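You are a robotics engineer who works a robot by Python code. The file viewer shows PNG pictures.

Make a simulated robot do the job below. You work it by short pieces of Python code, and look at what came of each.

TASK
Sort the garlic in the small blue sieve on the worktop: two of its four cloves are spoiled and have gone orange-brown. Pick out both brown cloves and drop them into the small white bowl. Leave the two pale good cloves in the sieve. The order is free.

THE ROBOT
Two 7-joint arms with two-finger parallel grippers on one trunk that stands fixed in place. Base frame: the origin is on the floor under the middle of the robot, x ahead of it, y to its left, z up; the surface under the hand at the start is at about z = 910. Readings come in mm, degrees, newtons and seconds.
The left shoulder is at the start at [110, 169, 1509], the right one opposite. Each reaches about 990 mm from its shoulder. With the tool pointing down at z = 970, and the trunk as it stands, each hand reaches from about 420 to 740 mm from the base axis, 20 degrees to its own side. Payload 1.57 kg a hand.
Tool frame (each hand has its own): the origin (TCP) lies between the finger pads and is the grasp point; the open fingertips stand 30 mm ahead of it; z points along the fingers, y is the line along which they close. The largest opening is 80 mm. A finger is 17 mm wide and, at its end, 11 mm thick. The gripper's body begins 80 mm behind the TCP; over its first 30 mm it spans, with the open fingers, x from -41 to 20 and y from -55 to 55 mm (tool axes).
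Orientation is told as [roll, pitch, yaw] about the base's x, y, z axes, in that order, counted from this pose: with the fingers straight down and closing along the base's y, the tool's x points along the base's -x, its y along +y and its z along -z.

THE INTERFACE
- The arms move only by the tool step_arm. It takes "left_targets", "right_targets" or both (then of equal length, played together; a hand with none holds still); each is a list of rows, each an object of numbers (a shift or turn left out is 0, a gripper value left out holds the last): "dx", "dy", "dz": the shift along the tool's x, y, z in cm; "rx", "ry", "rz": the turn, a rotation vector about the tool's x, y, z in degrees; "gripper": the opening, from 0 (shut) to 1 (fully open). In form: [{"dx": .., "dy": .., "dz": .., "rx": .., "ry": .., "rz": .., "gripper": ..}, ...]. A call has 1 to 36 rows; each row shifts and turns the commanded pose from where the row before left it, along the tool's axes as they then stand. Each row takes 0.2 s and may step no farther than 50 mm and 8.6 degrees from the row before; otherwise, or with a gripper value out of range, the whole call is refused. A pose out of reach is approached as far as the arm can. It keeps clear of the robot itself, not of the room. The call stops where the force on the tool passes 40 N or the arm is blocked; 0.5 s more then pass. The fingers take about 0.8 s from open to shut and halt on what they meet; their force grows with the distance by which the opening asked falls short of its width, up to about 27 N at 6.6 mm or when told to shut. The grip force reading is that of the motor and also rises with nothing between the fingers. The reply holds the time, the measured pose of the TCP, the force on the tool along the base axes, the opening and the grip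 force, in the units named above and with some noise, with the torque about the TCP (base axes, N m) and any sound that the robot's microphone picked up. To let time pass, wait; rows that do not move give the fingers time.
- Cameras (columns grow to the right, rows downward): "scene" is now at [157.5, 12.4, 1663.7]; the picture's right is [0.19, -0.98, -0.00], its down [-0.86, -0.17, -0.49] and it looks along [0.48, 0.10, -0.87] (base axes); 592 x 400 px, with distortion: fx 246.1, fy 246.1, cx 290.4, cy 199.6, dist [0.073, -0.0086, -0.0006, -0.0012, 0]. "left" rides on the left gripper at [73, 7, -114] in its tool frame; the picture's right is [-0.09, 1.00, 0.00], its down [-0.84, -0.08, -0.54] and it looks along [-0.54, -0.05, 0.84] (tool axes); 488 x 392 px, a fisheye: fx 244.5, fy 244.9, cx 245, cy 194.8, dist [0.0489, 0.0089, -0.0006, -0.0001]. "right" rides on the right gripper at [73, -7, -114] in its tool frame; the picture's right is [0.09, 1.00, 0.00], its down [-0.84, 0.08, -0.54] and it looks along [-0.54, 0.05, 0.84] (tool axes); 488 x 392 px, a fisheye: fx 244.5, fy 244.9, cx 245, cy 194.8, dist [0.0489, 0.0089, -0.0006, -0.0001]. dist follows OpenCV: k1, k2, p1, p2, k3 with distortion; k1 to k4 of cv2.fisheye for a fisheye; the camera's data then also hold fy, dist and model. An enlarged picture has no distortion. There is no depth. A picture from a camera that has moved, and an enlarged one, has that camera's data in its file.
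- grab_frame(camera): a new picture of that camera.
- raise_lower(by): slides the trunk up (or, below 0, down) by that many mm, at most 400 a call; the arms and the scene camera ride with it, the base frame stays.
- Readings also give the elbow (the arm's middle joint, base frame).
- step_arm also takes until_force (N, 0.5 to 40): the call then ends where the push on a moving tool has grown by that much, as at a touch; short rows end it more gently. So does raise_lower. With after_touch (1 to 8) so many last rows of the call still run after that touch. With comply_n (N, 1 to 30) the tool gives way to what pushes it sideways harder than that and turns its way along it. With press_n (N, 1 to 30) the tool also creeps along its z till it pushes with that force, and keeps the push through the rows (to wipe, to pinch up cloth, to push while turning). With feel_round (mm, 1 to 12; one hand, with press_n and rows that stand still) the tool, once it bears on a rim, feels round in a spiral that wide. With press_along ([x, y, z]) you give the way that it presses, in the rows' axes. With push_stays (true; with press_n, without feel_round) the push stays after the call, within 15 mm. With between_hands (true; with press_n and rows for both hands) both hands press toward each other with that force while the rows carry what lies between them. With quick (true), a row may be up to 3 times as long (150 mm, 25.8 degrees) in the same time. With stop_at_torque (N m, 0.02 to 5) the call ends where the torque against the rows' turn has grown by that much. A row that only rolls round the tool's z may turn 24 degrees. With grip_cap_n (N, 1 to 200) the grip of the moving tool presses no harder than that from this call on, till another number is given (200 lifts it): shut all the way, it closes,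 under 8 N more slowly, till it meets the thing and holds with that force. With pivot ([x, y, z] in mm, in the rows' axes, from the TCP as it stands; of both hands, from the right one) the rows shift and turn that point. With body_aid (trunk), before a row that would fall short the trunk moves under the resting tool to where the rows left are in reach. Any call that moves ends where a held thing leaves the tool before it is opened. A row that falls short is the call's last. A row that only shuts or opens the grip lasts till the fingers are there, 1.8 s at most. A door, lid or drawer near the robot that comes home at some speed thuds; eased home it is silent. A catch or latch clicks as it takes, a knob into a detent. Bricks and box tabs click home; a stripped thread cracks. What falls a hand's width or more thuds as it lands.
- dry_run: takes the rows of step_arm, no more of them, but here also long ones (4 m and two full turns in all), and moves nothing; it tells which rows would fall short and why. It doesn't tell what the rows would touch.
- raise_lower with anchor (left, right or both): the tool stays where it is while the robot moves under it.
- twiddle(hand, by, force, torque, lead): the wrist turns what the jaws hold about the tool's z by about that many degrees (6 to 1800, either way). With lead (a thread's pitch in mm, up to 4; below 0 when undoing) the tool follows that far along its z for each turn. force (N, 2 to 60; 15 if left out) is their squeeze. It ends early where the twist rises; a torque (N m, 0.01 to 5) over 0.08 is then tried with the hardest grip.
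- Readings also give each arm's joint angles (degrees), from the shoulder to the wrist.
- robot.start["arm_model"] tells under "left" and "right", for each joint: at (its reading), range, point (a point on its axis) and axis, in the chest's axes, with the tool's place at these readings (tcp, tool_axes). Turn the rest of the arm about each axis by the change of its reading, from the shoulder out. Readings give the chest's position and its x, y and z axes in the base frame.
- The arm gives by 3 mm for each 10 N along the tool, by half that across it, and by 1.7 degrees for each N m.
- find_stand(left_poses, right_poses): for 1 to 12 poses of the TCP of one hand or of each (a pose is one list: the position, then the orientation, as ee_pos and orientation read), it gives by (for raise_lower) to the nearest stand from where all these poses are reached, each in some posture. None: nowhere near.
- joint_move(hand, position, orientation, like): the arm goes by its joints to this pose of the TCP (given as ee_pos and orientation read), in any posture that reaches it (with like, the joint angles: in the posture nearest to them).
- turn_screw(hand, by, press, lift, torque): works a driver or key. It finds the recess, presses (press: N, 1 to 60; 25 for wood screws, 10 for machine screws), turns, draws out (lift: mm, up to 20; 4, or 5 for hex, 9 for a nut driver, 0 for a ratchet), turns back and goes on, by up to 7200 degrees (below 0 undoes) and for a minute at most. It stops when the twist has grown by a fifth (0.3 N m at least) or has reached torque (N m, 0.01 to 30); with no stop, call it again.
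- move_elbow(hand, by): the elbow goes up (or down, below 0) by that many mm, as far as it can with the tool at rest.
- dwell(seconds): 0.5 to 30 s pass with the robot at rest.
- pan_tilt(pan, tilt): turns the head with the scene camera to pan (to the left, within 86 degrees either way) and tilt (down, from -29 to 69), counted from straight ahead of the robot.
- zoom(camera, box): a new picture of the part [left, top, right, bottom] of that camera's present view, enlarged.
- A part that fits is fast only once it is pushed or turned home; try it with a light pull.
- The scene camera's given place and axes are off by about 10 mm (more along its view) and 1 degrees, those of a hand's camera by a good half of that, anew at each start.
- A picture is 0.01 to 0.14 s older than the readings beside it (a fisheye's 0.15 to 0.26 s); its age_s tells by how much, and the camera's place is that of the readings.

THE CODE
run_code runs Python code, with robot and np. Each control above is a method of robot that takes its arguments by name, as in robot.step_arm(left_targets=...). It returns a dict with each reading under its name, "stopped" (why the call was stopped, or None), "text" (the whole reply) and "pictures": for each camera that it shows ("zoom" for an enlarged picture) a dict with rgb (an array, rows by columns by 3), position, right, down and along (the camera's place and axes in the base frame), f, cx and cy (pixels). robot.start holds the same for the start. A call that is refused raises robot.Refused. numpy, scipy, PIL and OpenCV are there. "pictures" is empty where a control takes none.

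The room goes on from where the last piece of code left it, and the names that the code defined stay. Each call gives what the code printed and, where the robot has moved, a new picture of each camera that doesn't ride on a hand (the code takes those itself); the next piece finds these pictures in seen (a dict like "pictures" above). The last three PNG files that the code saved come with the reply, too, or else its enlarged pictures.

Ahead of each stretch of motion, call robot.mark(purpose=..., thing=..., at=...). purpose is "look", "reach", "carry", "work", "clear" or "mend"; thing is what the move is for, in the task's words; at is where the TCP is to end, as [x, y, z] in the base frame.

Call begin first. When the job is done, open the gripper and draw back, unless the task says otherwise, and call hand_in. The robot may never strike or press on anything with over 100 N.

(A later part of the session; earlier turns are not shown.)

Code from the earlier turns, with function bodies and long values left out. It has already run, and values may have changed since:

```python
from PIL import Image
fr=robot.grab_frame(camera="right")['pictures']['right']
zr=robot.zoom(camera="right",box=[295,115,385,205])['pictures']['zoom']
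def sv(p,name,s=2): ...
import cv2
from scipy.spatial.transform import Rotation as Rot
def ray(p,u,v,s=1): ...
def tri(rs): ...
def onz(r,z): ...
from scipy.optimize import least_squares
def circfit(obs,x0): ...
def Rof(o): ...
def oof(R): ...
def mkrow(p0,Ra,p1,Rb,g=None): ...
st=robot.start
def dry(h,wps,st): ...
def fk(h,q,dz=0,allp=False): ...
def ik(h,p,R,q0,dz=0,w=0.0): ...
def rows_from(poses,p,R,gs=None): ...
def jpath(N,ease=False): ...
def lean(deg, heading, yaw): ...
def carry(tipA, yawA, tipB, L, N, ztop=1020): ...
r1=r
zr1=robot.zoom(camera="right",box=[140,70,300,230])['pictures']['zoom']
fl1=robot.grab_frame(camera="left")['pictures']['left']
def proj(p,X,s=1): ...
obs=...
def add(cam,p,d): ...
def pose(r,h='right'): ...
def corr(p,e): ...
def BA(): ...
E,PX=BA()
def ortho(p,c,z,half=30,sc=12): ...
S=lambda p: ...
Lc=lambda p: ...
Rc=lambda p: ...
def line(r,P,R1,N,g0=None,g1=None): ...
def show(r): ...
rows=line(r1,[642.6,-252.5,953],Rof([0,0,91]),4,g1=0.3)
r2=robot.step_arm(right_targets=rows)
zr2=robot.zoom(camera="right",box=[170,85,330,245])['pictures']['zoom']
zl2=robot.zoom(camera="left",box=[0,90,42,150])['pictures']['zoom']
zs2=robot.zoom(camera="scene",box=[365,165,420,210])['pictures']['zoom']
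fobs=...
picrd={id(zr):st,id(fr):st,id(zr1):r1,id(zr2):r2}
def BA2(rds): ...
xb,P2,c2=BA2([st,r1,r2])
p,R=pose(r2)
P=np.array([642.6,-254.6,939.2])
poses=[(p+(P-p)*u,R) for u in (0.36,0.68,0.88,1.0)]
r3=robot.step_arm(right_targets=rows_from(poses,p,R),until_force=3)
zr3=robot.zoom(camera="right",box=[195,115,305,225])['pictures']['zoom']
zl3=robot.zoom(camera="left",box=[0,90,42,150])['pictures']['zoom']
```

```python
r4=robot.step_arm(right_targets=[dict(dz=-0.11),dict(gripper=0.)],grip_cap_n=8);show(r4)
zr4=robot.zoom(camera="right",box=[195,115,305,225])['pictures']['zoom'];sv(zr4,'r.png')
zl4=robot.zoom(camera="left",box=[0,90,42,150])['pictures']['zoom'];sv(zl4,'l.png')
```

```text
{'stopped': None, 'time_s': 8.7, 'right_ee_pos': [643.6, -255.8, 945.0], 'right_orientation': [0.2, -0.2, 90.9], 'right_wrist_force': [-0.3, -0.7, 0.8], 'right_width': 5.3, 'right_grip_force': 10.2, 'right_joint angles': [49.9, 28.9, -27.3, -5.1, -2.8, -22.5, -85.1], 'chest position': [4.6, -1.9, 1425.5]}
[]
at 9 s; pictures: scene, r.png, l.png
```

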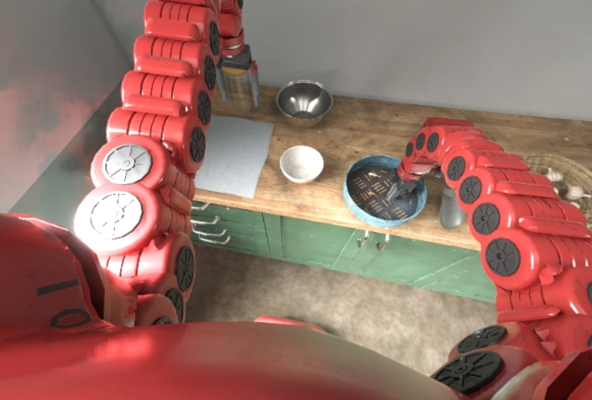

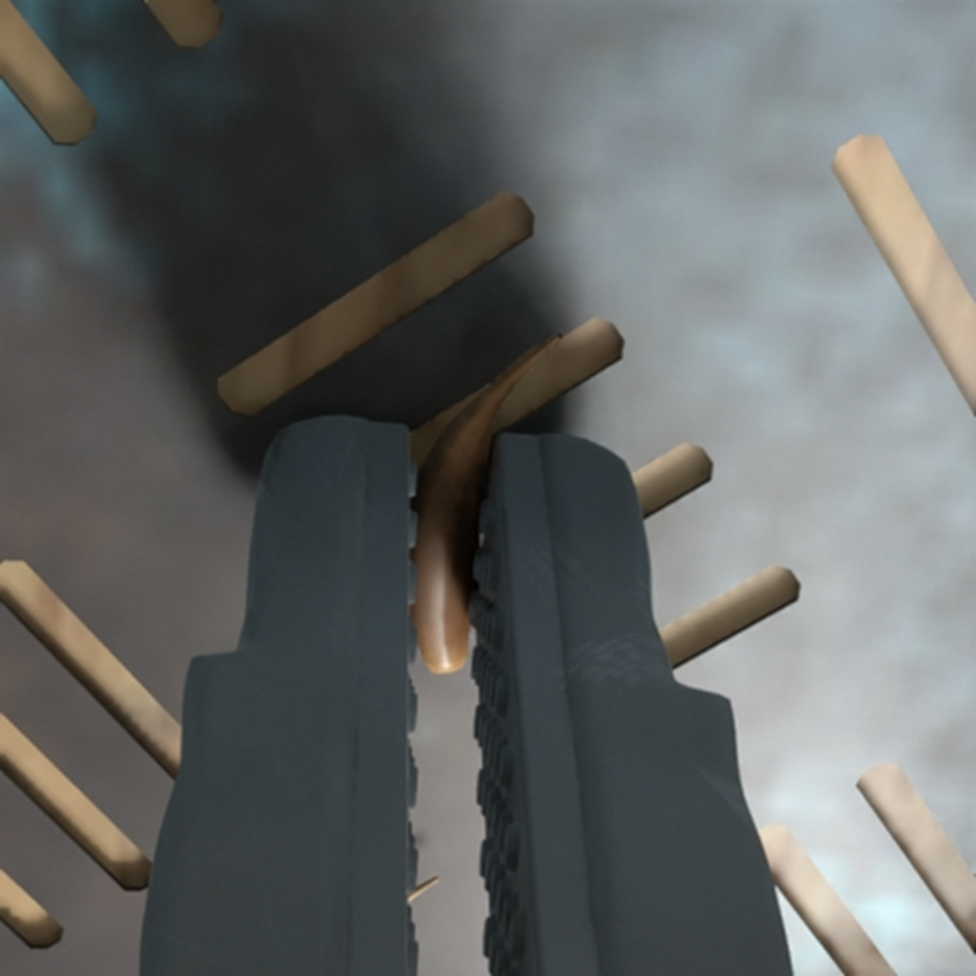

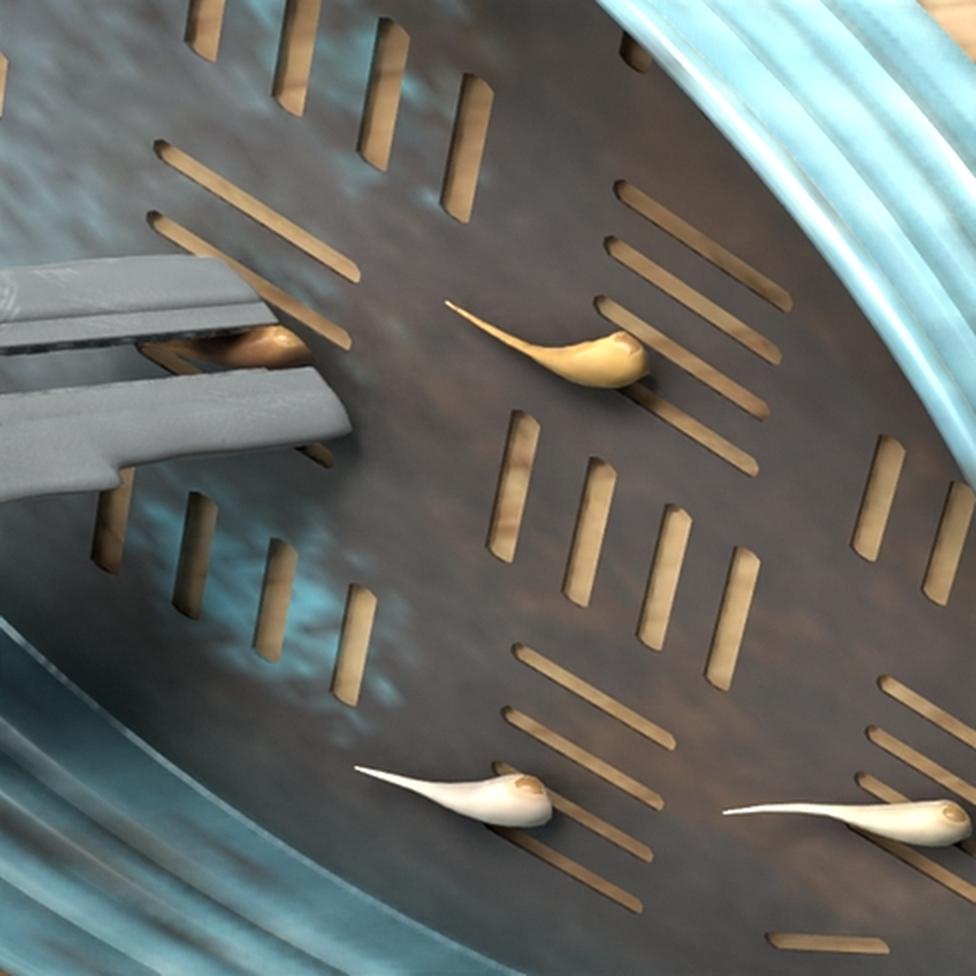

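```python
p,R=pose(r4)
TB=np.array([687,60,947.])
c=carry(p+30*R[:,2],91,TB,15,15)[1:]
rows=rows_from(c,p,R)
print(max(np.linalg.norm([r['dx'],r['dy'],r['dz']]) for r in rows))
for a,b in c: print(a+30*b[:,2],oof(b))
t=robot.dry_run(right_targets=rows)['text'];print(t)
if 'every row' in t:
    robot.mark(purpose="carry",thing="first brown clove to the white bowl",at=c[-1][0].tolist())
    r5=robot.step_arm(right_targets=rows);show(r5)
    f5=robot.grab_frame(camera="right")['pictures']['right'];sv(f5,'r.png')
    fl5=robot.grab_frame(camera="left")['pictures']['left'];sv(fl5,'l.png')
```

```text
3.773344128080429
[ 643.5 -255.5  928.7] [ 0.  0. 91.]
[ 643.6 -254.2  948.9] [ 0.  0. 91.]
[ 644.2 -248.4  973.8] [ 0.  0. 91.]
[ 646.4 -231.4  998.4] [ 0.   0.  91.1]
[ 650.3 -202.4 1014.8] [ 0.   0.  91.2]
[ 655.2 -167.7 1023.7] [ 0.   0.  91.3]
[ 660.5 -130.6 1027.7] [-0.7 -0.3 91.4]
[ 666.   -92.7 1028.4] [-2.5 -1.  91.5]
[ 671.3  -55.4 1026.3] [-4.8 -1.8 91.7]
[ 676.4  -19.9 1021.5] [-7.3 -2.7 91.9]
[ 680.9   12.5 1013.3] [-9.9 -3.6 92.2]
[ 684.6   39.2 1000. ] [-12.2  -4.4  92.4]
[686.5  55.2 980.3] [-13.7  -4.9  92.6]
[687.   59.5 960.7] [-14.1  -5.1  92.6]
[687.  60. 947.] [-14.1  -5.1  92.6]
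every row is in reach
{'stopped': None, 'time_s': 12.7, 'right_ee_pos': [681.6, 57.1, 973.6], 'right_orientation': [-14.4, -4.8, 92.5], 'right_wrist_force': [0.1, -0.4, 0.4], 'right_width': 5.4, 'right_grip_force': 8.2, 'right_joint angles': [19.1, 29.3, -27.8, -4.8, -7.2, -18.3, -52.3], 'chest position': [4.9, 0.6, 1426.1]}
[]
at 13 s; pictures: scene, r.png, l.png
```

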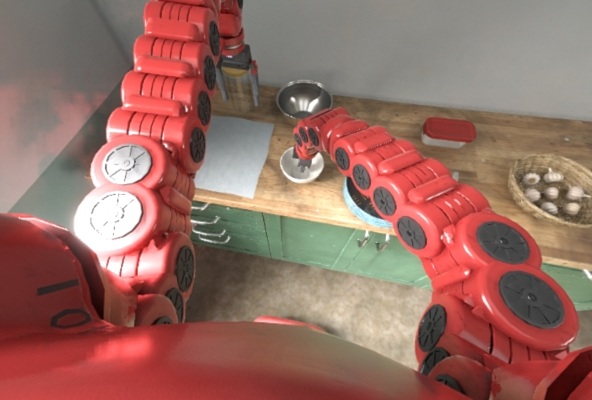

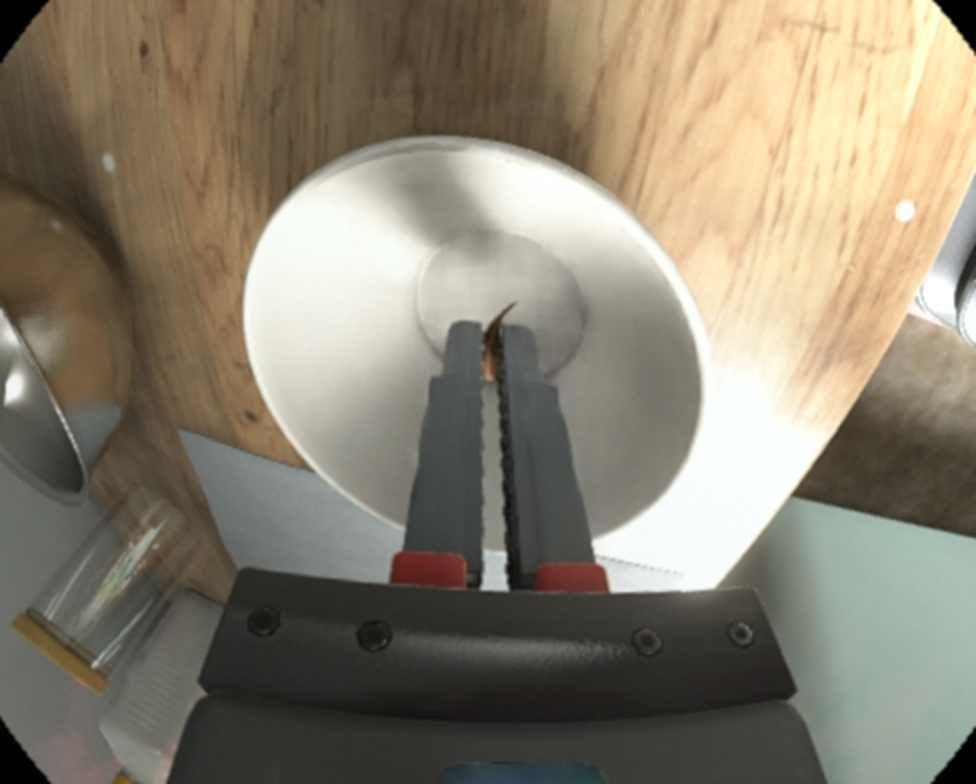

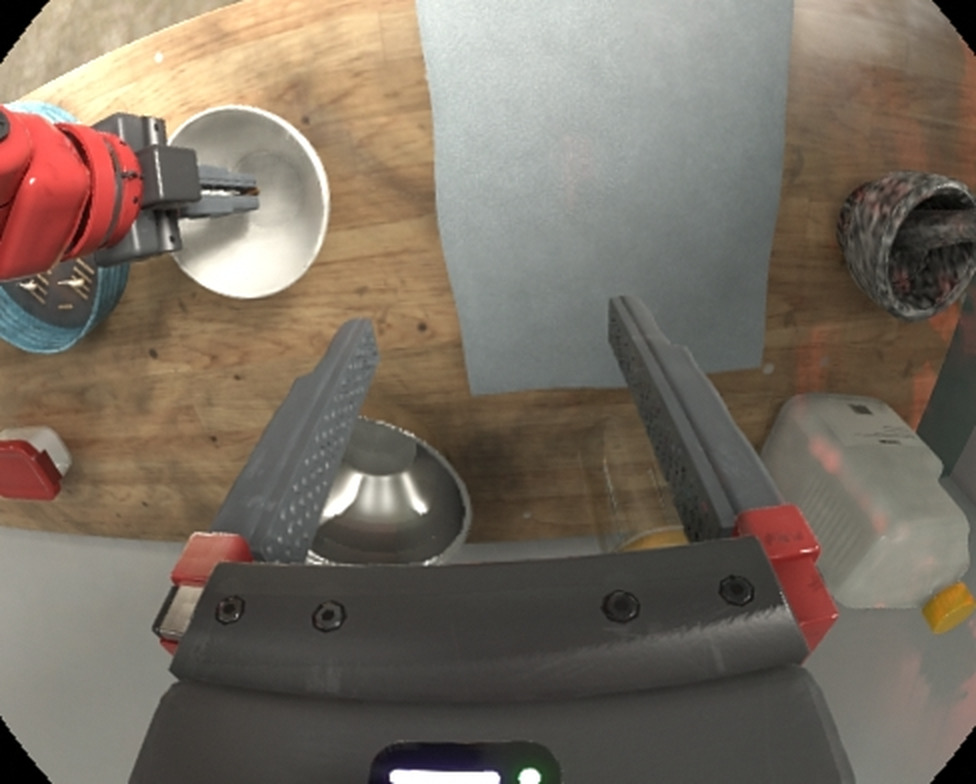

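```python
robot.mark(purpose="clear",thing="first brown clove in the white bowl",at=c[-1][0].tolist())
r6=robot.step_arm(right_targets=[dict(gripper=0.3)]);show(r6)
z6=robot.zoom(camera="right",box=[170,85,330,245])['pictures']['zoom'];sv(z6,'r.png')
back=carry([651.5,-196,932],95,TB,15,15)[::-1]
rows=rows_from(back[1:],*back[0])
for a,b in back: print(a+30*b[:,2],oof(b))
print(robot.dry_run(right_targets=rows+[dict(dz=1.8)])['text'])
```

```text
{'stopped': None, 'time_s': 13.3, 'right_ee_pos': [681.0, 56.8, 974.1], 'right_orientation': [-14.3, -4.8, 92.5], 'right_wrist_force': [0.0, 0.0, 0.4], 'right_width': 23.4, 'right_grip_force': 0.1, 'right_joint angles': [19.1, 29.3, -27.7, -4.8, -7.1, -18.4, -52.5], 'chest position': [4.9, 0.6, 1426.1]}
[]
[687.  60. 947.] [-14.1  -5.1  92.6]
[687.   59.7 958.6] [-14.1  -5.1  92.6]
[686.8  57.3 975.4] [-13.9  -5.   92.6]
[685.7  47.7 994.7] [-13.   -4.7  92.7]
[ 683.    27.7 1010.1] [-11.2  -4.   92.8]
[ 679.3    1.3 1019.9] [-9.  -3.1 92.9]
[ 675.   -28.4 1025.9] [-6.7 -2.3 93.2]
[ 670.5  -59.8 1028.7] [-4.5 -1.5 93.5]
[ 665.8  -91.7 1028.8] [-2.6 -0.8 93.8]
[ 661.2 -123.1 1025.5] [-1.  -0.3 94.1]
[ 657.1 -152.3 1017.7] [ 0.   0.  94.5]
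[ 653.8 -176.3 1003. ] [ 0.   0.  94.8]
[ 652.1 -190.   981.7] [ 0.   0.  94.9]
[ 651.6 -194.7  960.6] [ 0.  0. 95.]
[ 651.5 -195.9  943.6] [ 0.  0. 95.]
[ 651.5 -196.   932. ] [ 0.  0. 95.]
every row is in reach
at 13 s; pictures: scene, r.png
```

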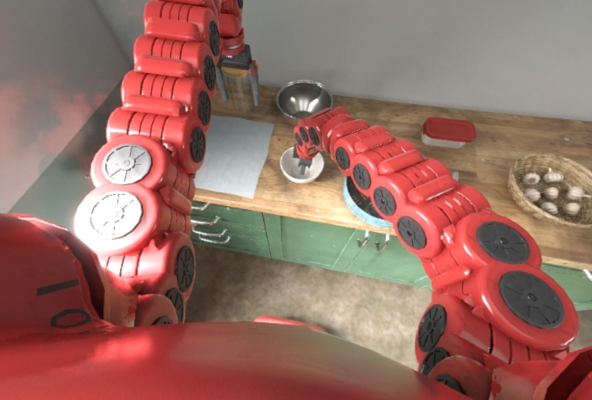

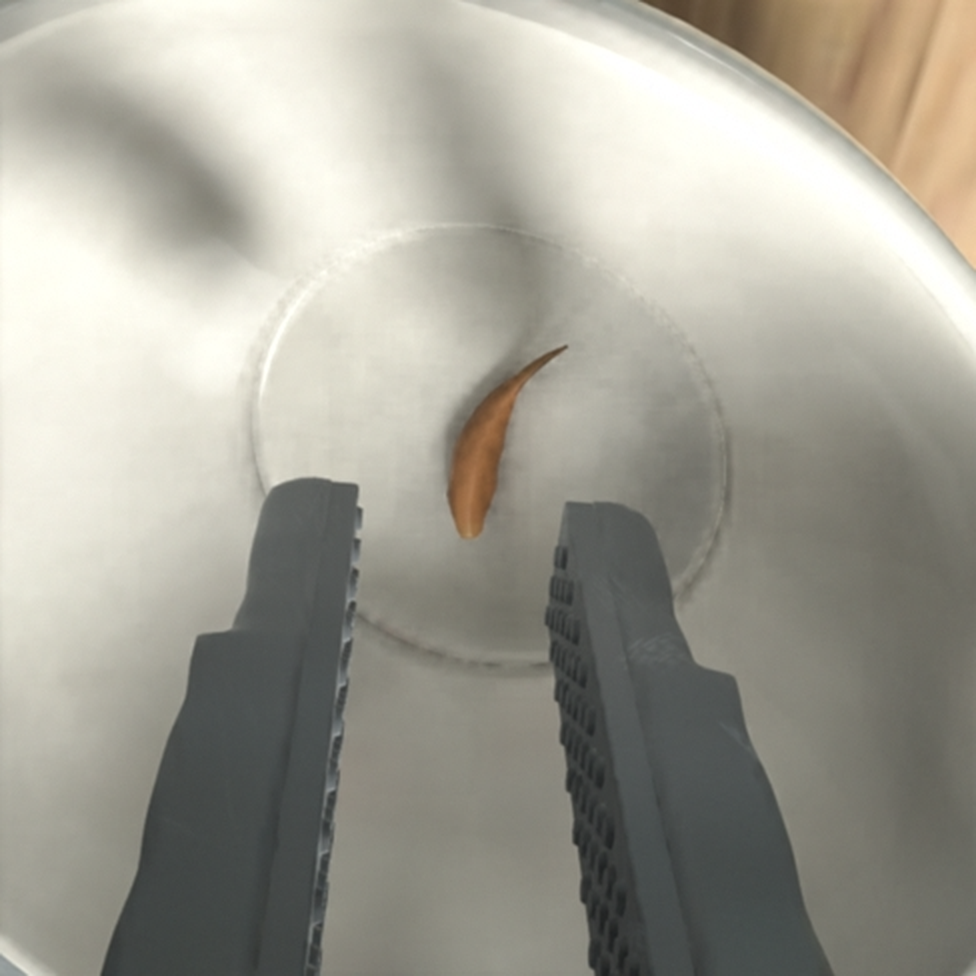

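```python
robot.mark(purpose="reach",thing="second brown clove",at=[651.5,-196,945])
r7=robot.step_arm(right_targets=rows);show(r7)
zr7=robot.zoom(camera="right",box=[170,85,330,245])['pictures']['zoom'];sv(zr7,'r.png')
zl7=robot.zoom(camera="left",box=[0,90,42,150])['pictures']['zoom'];sv(zl7,'l.png')
eR=xb[12:18]
Image.fromarray(np.hstack([ortho(corr(zr7,eR),[650,-200],914.5,25),ortho(corr(zr3,eR),[640,-255],914,25)])).save('o.png')
print(zr7['position'],zr3['position'])
```

```text
{'stopped': None, 'time_s': 16.9, 'right_ee_pos': [652.7, -196.5, 963.0], 'right_orientation': [-0.4, 0.0, 95.0], 'right_wrist_force': [0.2, -0.2, 0.4], 'right_width': 23.4, 'right_grip_force': 0.0, 'right_joint angles': [44.9, 29.8, -28.6, -5.2, -0.6, -22.8, -82.5], 'chest position': [4.9, 0.3, 1424.0]}
[]
[ 665.6 -267.9 1075.9] [ 651.2 -329.7 1057. ]
at 17 s; pictures: scene, r.png, l.png, o.png
```

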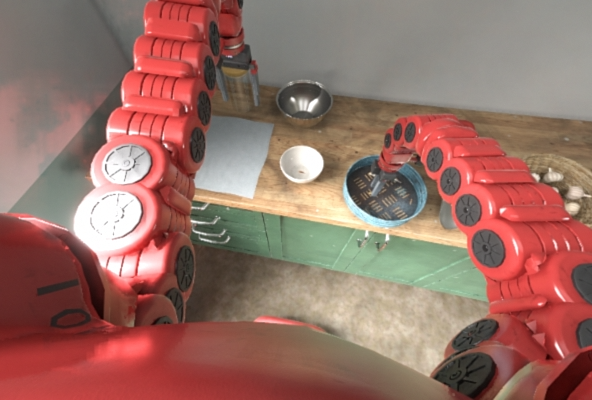

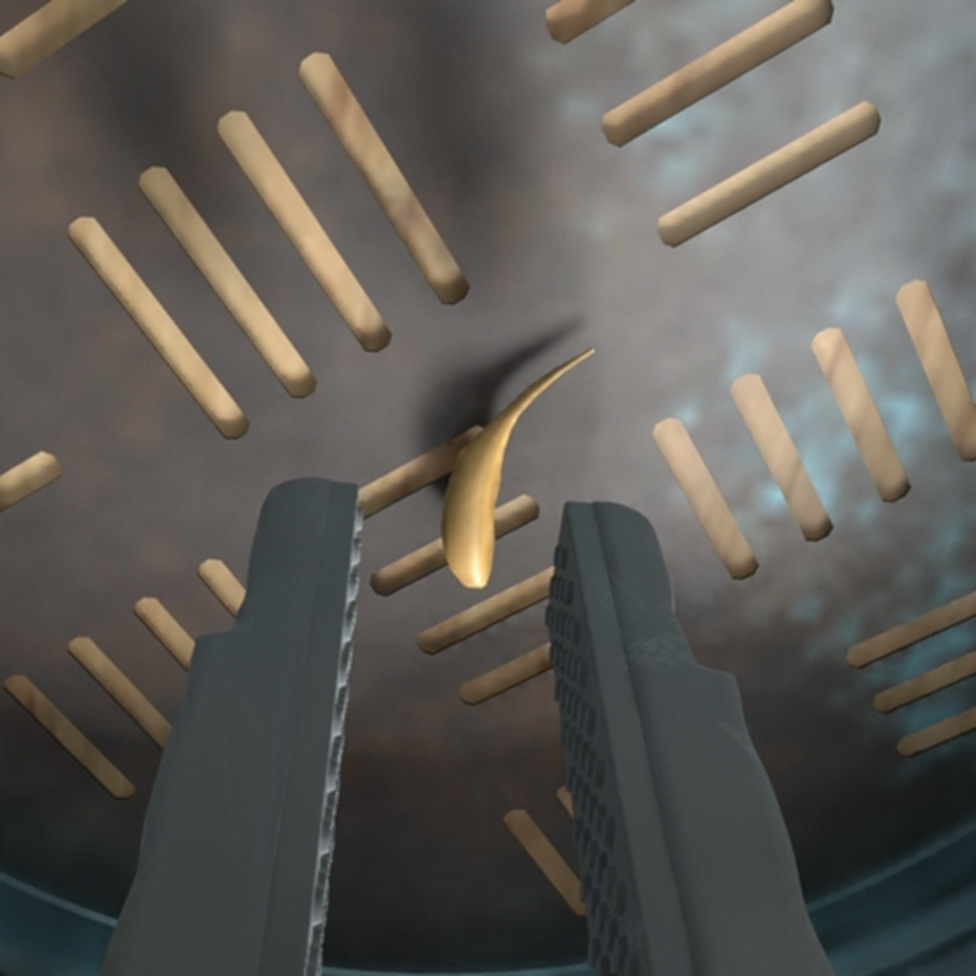

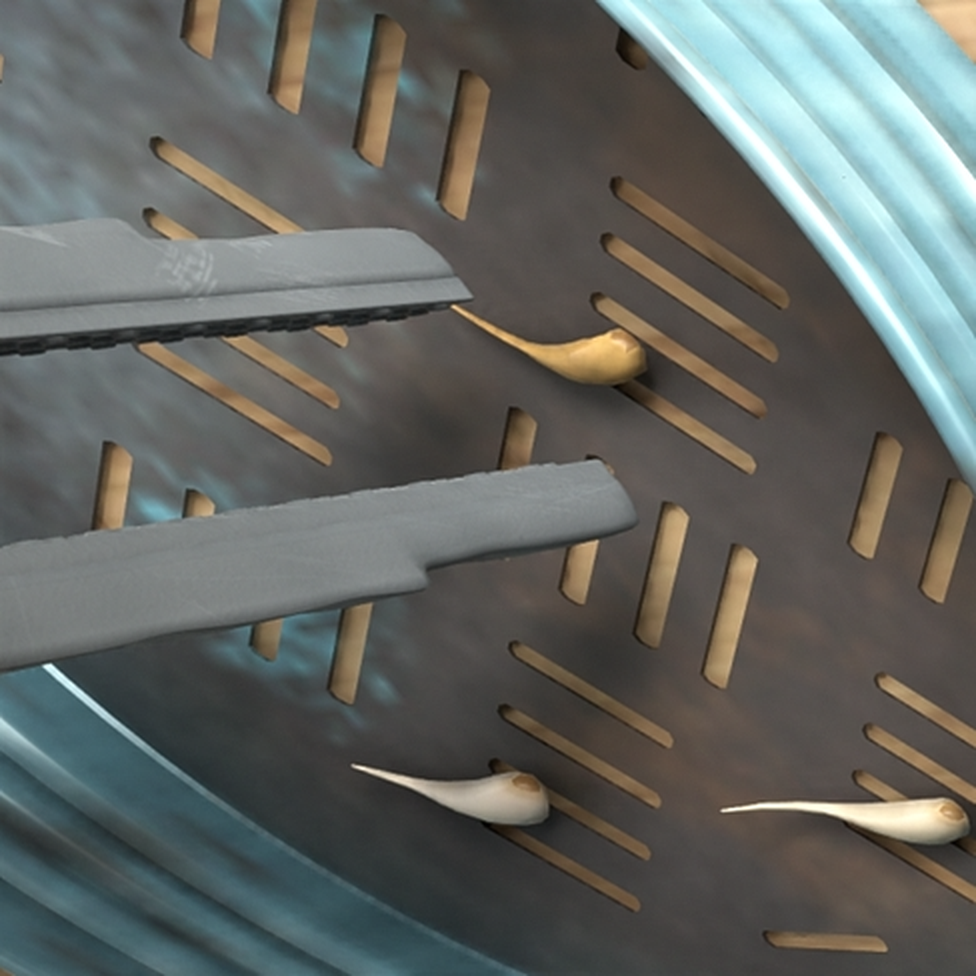

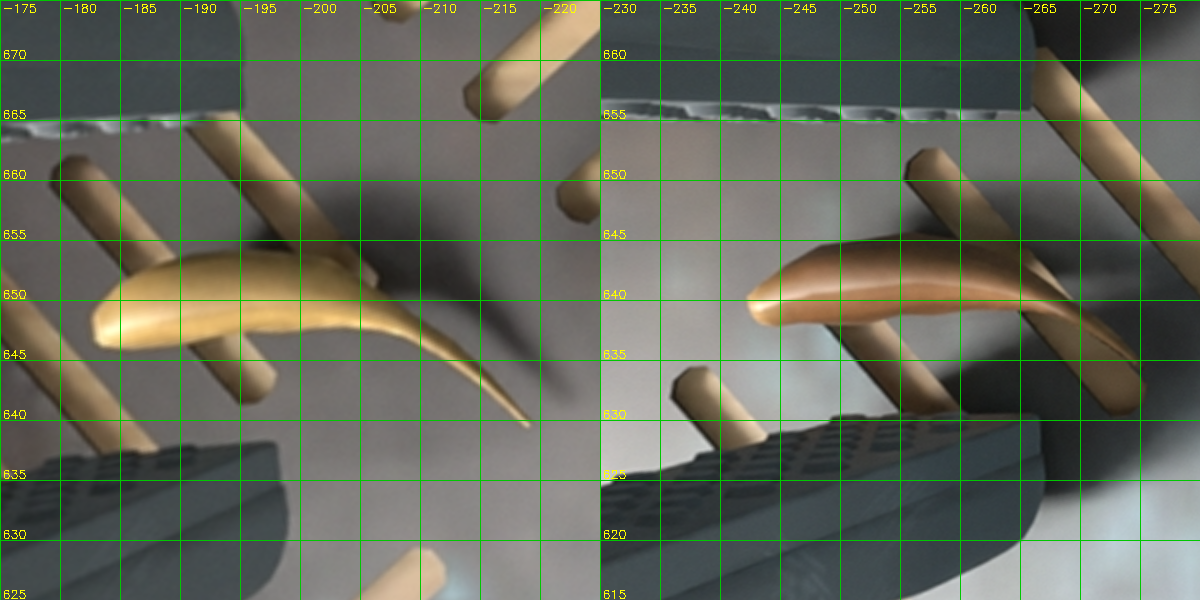

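```python
p,R=pose(r7);P=p+[-1.2,1.0,-17.9]
poses=[(p+(P-p)*u,R) for u in (0.275,0.55,0.78,0.92,1.0)]
r8=robot.step_arm(right_targets=rows_from(poses,p,R),until_force=3);show(r8)
if r8['right_ee_pos'][2]<946.3:
    pre=[dict(dz=-0.1)] if r8['right_wrist_force'][2]>1.8 else []
    r9=robot.step_arm(right_targets=pre+[dict(gripper=0.)],grip_cap_n=8);show(r9)
zr9=robot.zoom(camera="right",box=[195,115,305,225])['pictures']['zoom'];sv(zr9,'r.png')
zl9=robot.zoom(camera="left",box=[0,90,42,150])['pictures']['zoom'];sv(zl9,'l.png')
```

```text
{'stopped': None, 'time_s': 18.7, 'right_ee_pos': [651.5, -195.5, 945.6], 'right_orientation': [-0.4, 0.1, 95.0], 'right_wrist_force': [-0.2, -0.1, 0.2], 'right_width': 23.4, 'right_grip_force': 0.0, 'right_joint angles': [43.2, 29.2, -27.4, -5.6, -2.3, -22.0, -82.5], 'chest position': [4.8, 0.3, 1424.0]}
[]
{'stopped': None, 'time_s': 20.3, 'right_ee_pos': [651.1, -194.5, 944.4], 'right_orientation': [0.0, 0.1, 95.0], 'right_wrist_force': [-0.2, -0.9, 0.5], 'right_width': 6.6, 'right_grip_force': 12.2, 'right_joint angles': [42.6, 29.1, -27.1, -5.5, -2.6, -22.1, -82.5], 'chest position': [4.8, 0.3, 1424.0]}
[]
at 20 s; pictures: scene, r.png, l.png
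```

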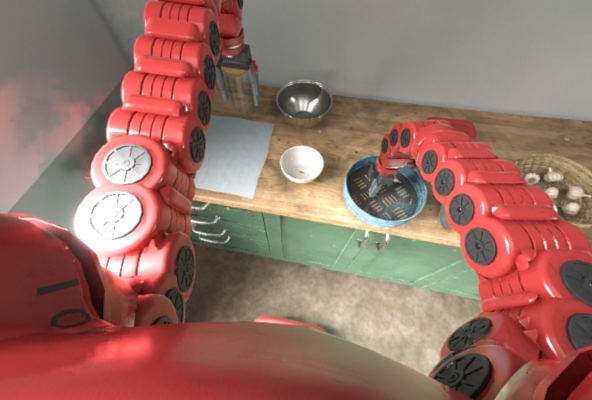

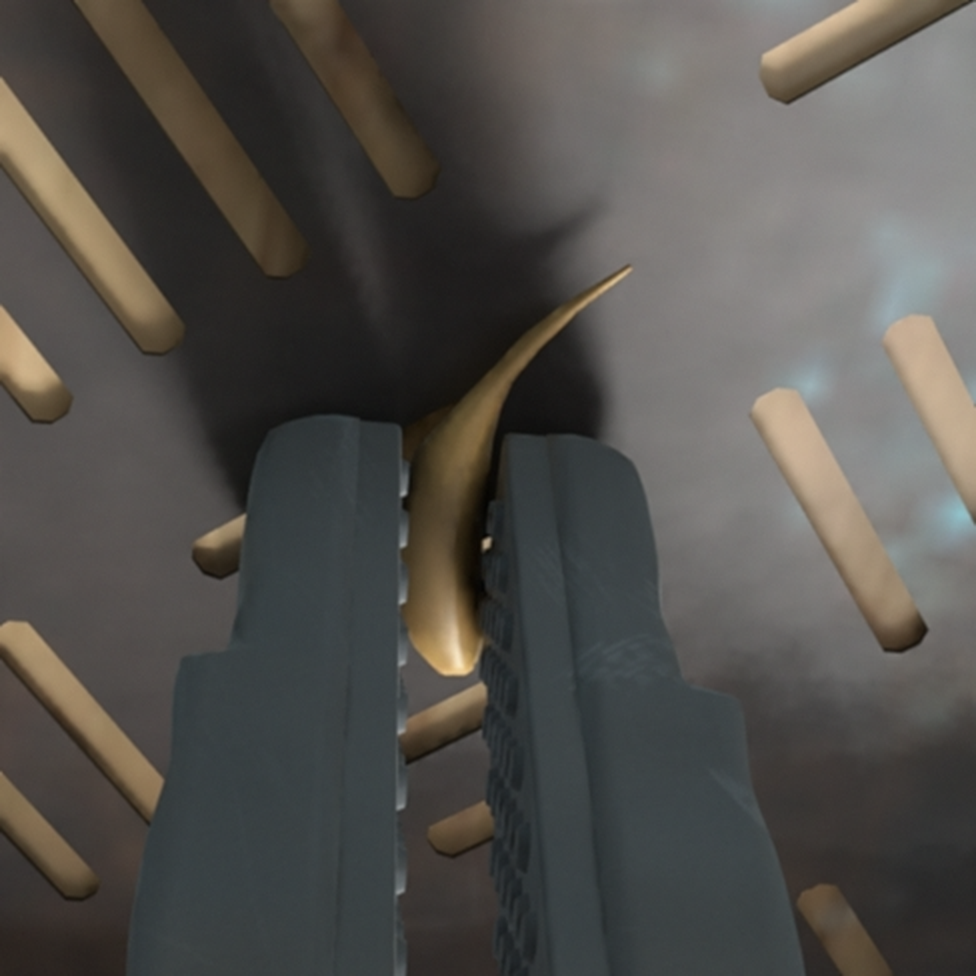

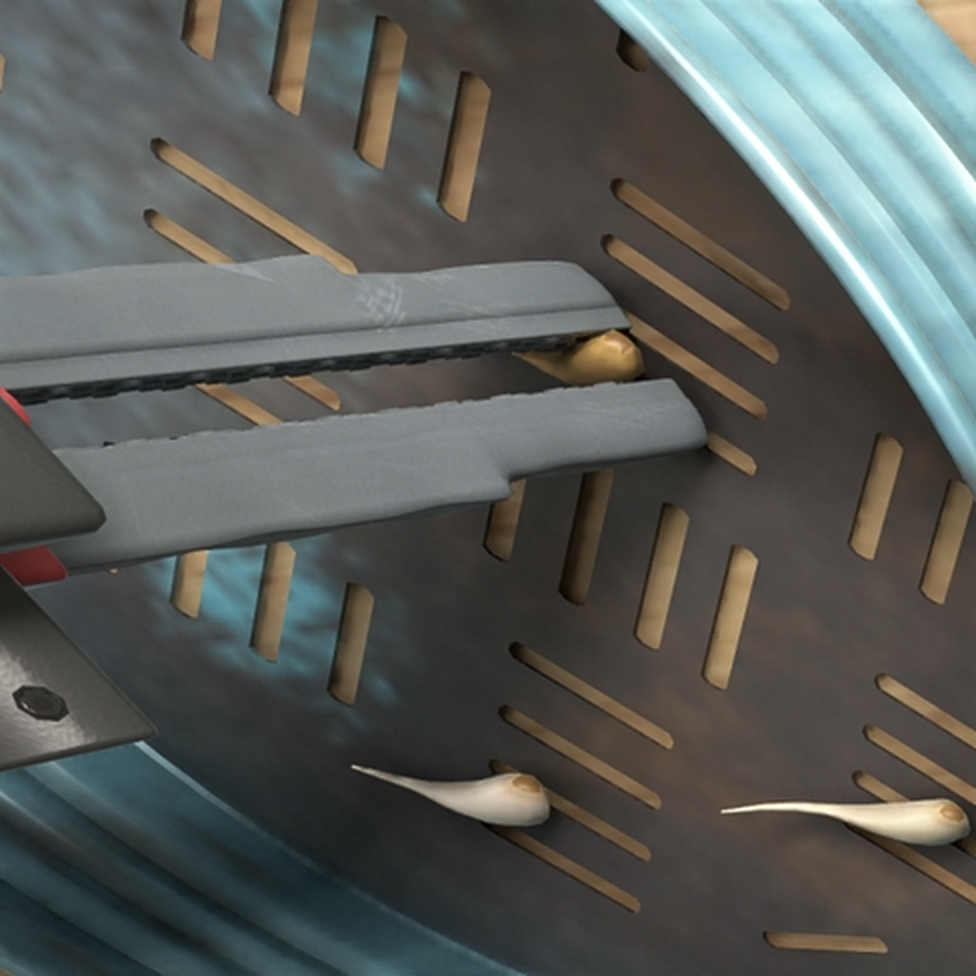

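```python
p,R=pose(r9)
TB2=np.array([672,61,947.])
c=carry(p+30*R[:,2],95,TB2,13,14)[1:]
rows=rows_from(c,p,R)
t=robot.dry_run(right_targets=rows)['text'];print(t)
if 'every row' in t:
    robot.mark(purpose="carry",thing="second brown clove to the white bowl",at=c[-1][0].tolist())
    r10=robot.step_arm(right_targets=rows);show(r10)
    z10=robot.zoom(camera="right",box=[120,55,370,285])['pictures']['zoom'];sv(z10,'r.png')
    p,R=c[-1]
    up=np.array([p[0]-12,p[1]-25,1095.])
    us=[(lambda u:0.4*u+0.6*(3*u*u-2*u**3))(i/6) for i in range(1,7)]
    uprows=rows_from([(p+(up-p)*u,R) for u in us],p,R,[0.4,0.4,0.6,0.8,1,1])
    print(robot.dry_run(right_targets=uprows)['text'])
```

```text
every row is in reach
{'stopped': 'stopped in row 7 (right hand): the held thing left the tool; the commanded pose is now the measured one', 'time_s': 22.2, 'right_ee_pos': [656.8, -90.4, 1054.8], 'right_orientation': [-1.4, -0.1, 93.9], 'right_wrist_force': [-0.6, -0.2, 0.6], 'right_width': 0.4, 'right_grip_force': 21.4, 'right_joint angles': [42.8, 32.1, -34.4, -1.7, 5.5, -28.0, -68.6], 'chest position': [5.7, -0.0, 1425.7]}
[]
every row is in reach
at 22 s; pictures: scene, r.png
```

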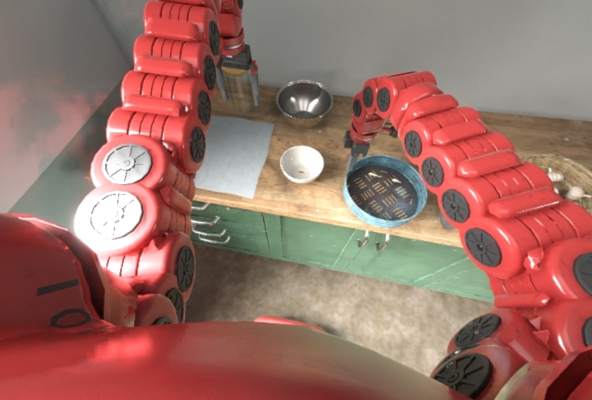

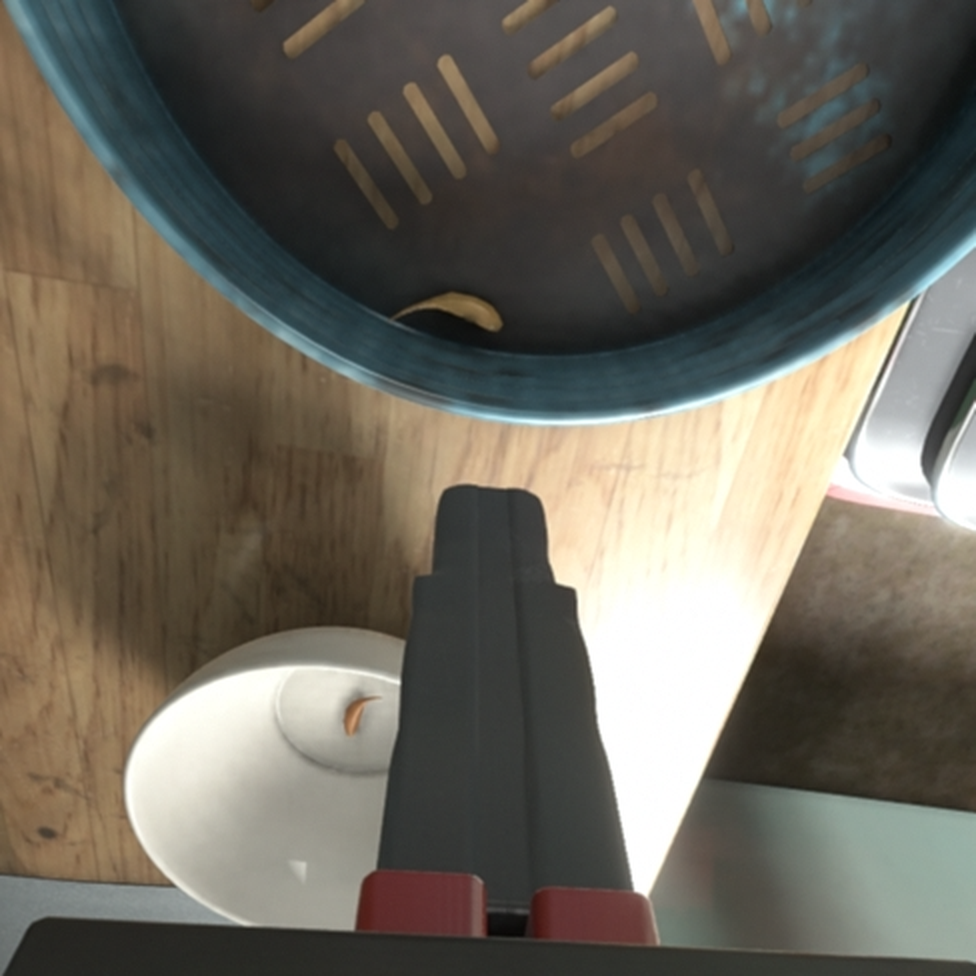

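```python
print(r10['text'])
f11=robot.grab_frame(camera="right")['pictures']['right'];sv(f11,'r.png')
Y=onz(ray(corr(z10,eR),465,308,2),914);print(Y)
u,v=proj(corr(f11,eR),Y);print(u,v)
z11=robot.zoom(camera="right",box=[int(u-42),int(v-38),int(u+42),int(v+46)])['pictures']['zoom'];sv(z11,'z1.png')
Image.fromarray(ortho(corr(z11,eR),[670,-110],913.5,40)).save('o.png')
print(z11['position'],f11['position'],z10['position'])
```

```text
time_s: 22.2
left_ee_pos: [722.2, 251.8, 1197.5]
left_orientation: [0.0, 0.1, -0.1]
left_wrist_force: [0.2, 0.6, 1.0]
left_moment: [-0.04, 0.01, 0.02]
left_width: 79.9
left_grip_force: 0.1
left_joint angles: [15.4, 34.4, -5.1, 1.5, 2.4, -36.2, -4.7]
left_elbow: [524.5, 235.3, 1445.6]
right_ee_pos: [656.8, -90.4, 1054.8]
right_orientation: [-1.4, -0.1, 93.9]
right_wrist_force: [-0.6, -0.2, 0.6]
right_moment: [-0.02, -0.03, 0.03]
right_width: 0.4
right_grip_force: 21.4
right_joint angles: [42.8, 32.1, -34.4, -1.7, 5.5, -28.0, -68.6]
right_elbow: [476.7, -173.0, 1363.2]
right joints allow a turn about the tool's z of: [240.0, -100.0]
trunk travel left (down, up): [-825.0, 65.0]
chest position: [5.7, -0.0, 1425.7]
chest axes: [[1.0, -0.0002, -0.0036], [0.0002, 1.0, -0.0004], [0.0036, 0.0004, 1.0]]
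head pan, tilt: [11.1, 60.5]
stopped in row 7 (right hand): the held thing left the tool; the commanded pose is now the measured one
[ 669.2 -108.6  914. ]
238.12005635647907 109.22948309700443
[ 666.4 -164.4 1168.7] [ 666.4 -164.4 1168.7] [ 666.4 -164.4 1168.7]
at 22 s; pictures: r.png, z1.png, o.png
```

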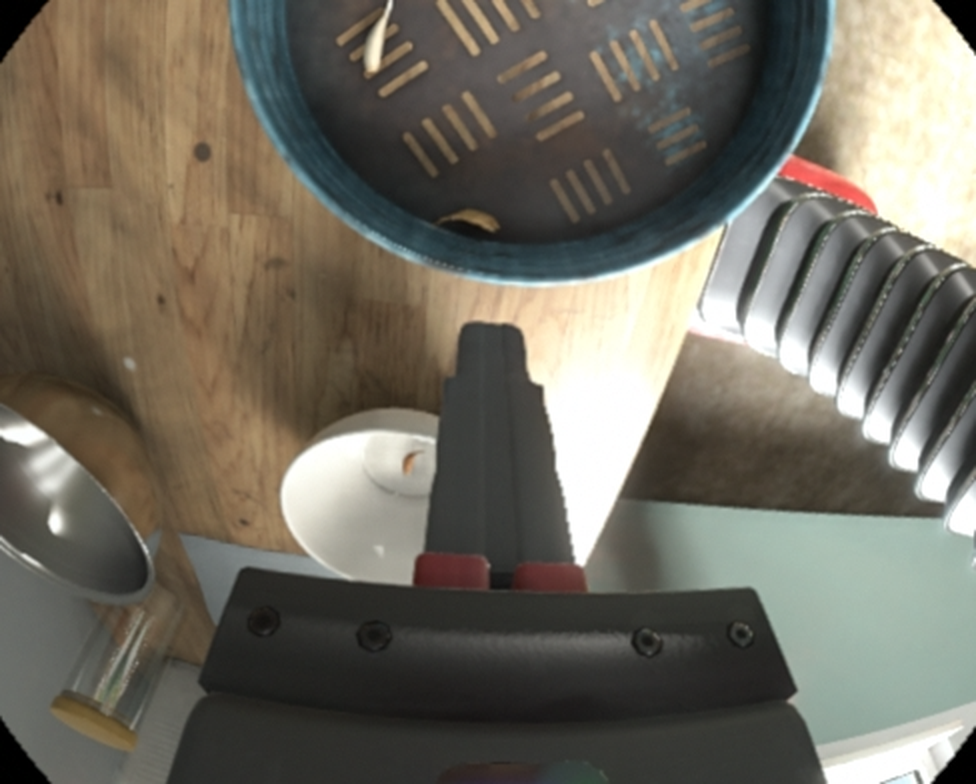

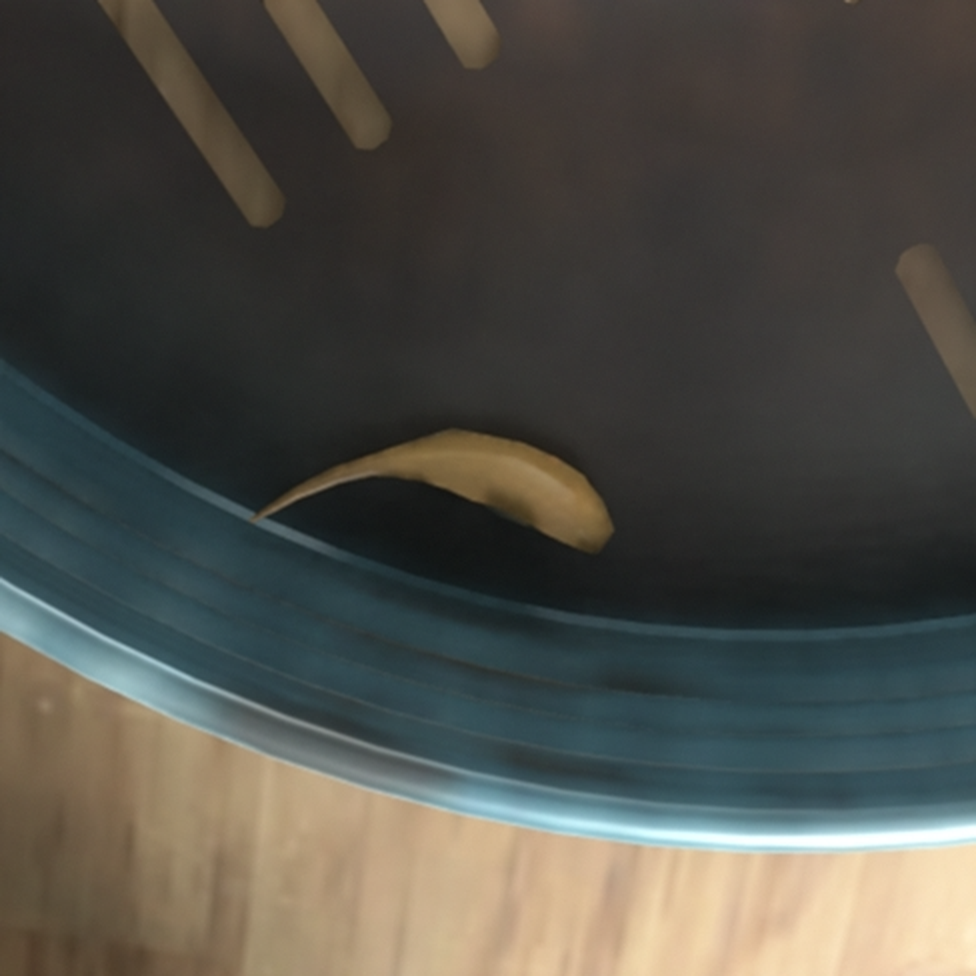

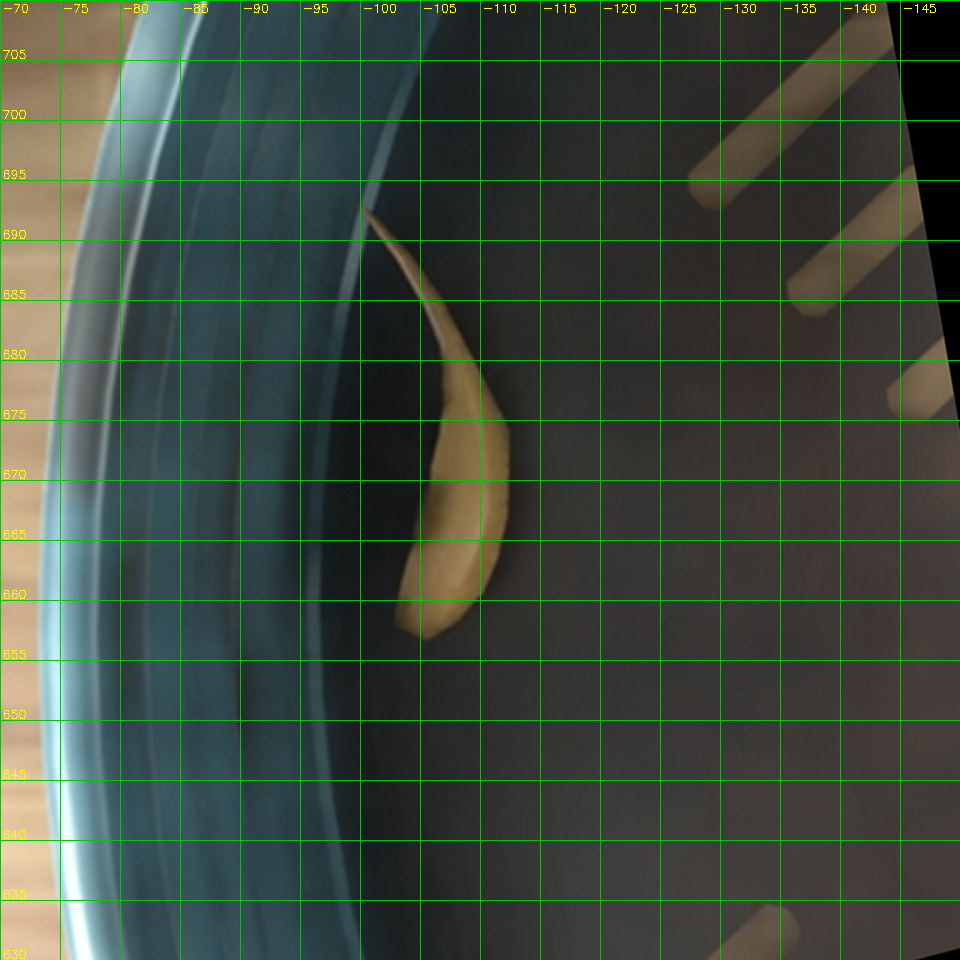

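```python
eS=xb[0:6]
fs=robot.grab_frame(camera="scene")['pictures']['scene']
u,v=proj(corr(fs,eS),[670,-108,914]);print(u,v)
zs11=robot.zoom(camera="scene",box=[int(u-18),int(v-14),int(u+18),int(v+14)])['pictures']['zoom'];sv(zs11,'z1.png')
u,v=proj(corr(fl1,xb[6:12]),[657,-90,1065]);print(u,v)
# finger profile from the hand camera
def tool_pt(pic,u,v,xp):
    Rc_=np.array([pic['right'],pic['down'],pic['along']]).T
    Rct=np.array([[0.09,1.0,0],[-0.84,0.08,-0.54],[-0.54,0.05,0.84]]).T
    U,_,Vt=np.linalg.svd(Rct);Rct=U@Vt
    Rt=Rc_@Rct.T;T=pic['position']-Rt@[73,-7,-114]
    o,d=ray(corr(pic,eR),u,v,2);o=Rt.T@(o-T);d=Rt.T@d
    return o+d*(xp-o[0])/d[0]
for uv in [(480,487),(442,493),(436,510),(432,574),(415,578),(400,735),(380,868),(535,497),(545,515),(553,583),(575,590),(598,735),(628,885)]:
    print(uv,tool_pt(z10,*uv,7))
c11=corr(z11,eR);c10=corr(z10,eR)
for z in (909,912):
    print('wall base',z,[onz(ray(c11,*uv,2),z)[:2] for uv in [(130,452),(300,537),(450,590),(600,622),(760,632),(940,622)]])
for z in (955,):
    print('rim inner',z,[onz(ray(c11,*uv,2),z)[:2] for uv in [(130,655),(300,730),(450,777),(600,805),(760,815),(940,808)]])
def cf(P):
    P=np.array(P);A=np.c_[2*P,np.ones(len(P))];s=np.linalg.lstsq(A,(P**2).sum(1),rcond=None)[0];return s[:2],np.sqrt(s[2]+s[:2]@s[:2])
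cf11=corr(f11,eR)
print(cf([onz(ray(cf11,*uv,2),909)[:2] for uv in [(287,10),(310,105),(370,185),(440,225),(540,243),(650,220),(735,140),(775,30)]]))
print('s1',onz(ray(cf11,531,15,2),908.5),'Aroot',onz(ray(cf11,370,74,2),917),P2['s1'],P2['Aroot'])
```

```text
347.03203691220386 184.71662022741342
1.5693378135202352 121.03509315606198
(480, 487) [ 7.  -2.1 35. ]
(442, 493) [  7.  -10.   30.6]
(436, 510) [  7.  -10.9  22.7]
(432, 574) [  7.  -10.4  -1.3]
(415, 578) [  7.  -13.2  -3. ]
(400, 735) [  7.  -12.5 -41.4]
(380, 868) [  7.  -12.9 -62.1]
(535, 497) [ 7.   9.4 32.5]
(545, 515) [ 7.  11.  24.7]
(553, 583) [ 7.  10.6 -1. ]
(575, 590) [ 7.  14.3 -2.7]
(598, 735) [  7.   13.8 -38.8]
(628, 885) [  7.   14.1 -62.5]
wall base 909 [array([ 705.9, -103.6]), array([688. , -98.2]), array([672.1, -95.5]), array([656.2, -94.9]), array([639.6, -96.8]), array([ 621.3, -101.1])]
wall base 912 [array([ 705.5, -104.3]), array([687.8, -99. ]), array([672.1, -96.4]), array([656.4, -95.8]), array([639.9, -97.6]), array([ 621.9, -101.8])]
rim inner 955 [array([698.1, -98.2]), array([682.8, -94.2]), array([669.2, -92.2]), array([655.5, -92. ]), array([641.2, -93.6]), array([625.5, -97. ])]
(array([ 658.4, -222. ]), np.float64(125.16721300548062))
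s1 [ 660.5 -216.8  908.5] Aroot [ 732.9 -176.   917. ] [ 657.6 -220.7  909.3] [ 731.4 -181.1  918.2]
at 22 s; pictures: z1.png
```

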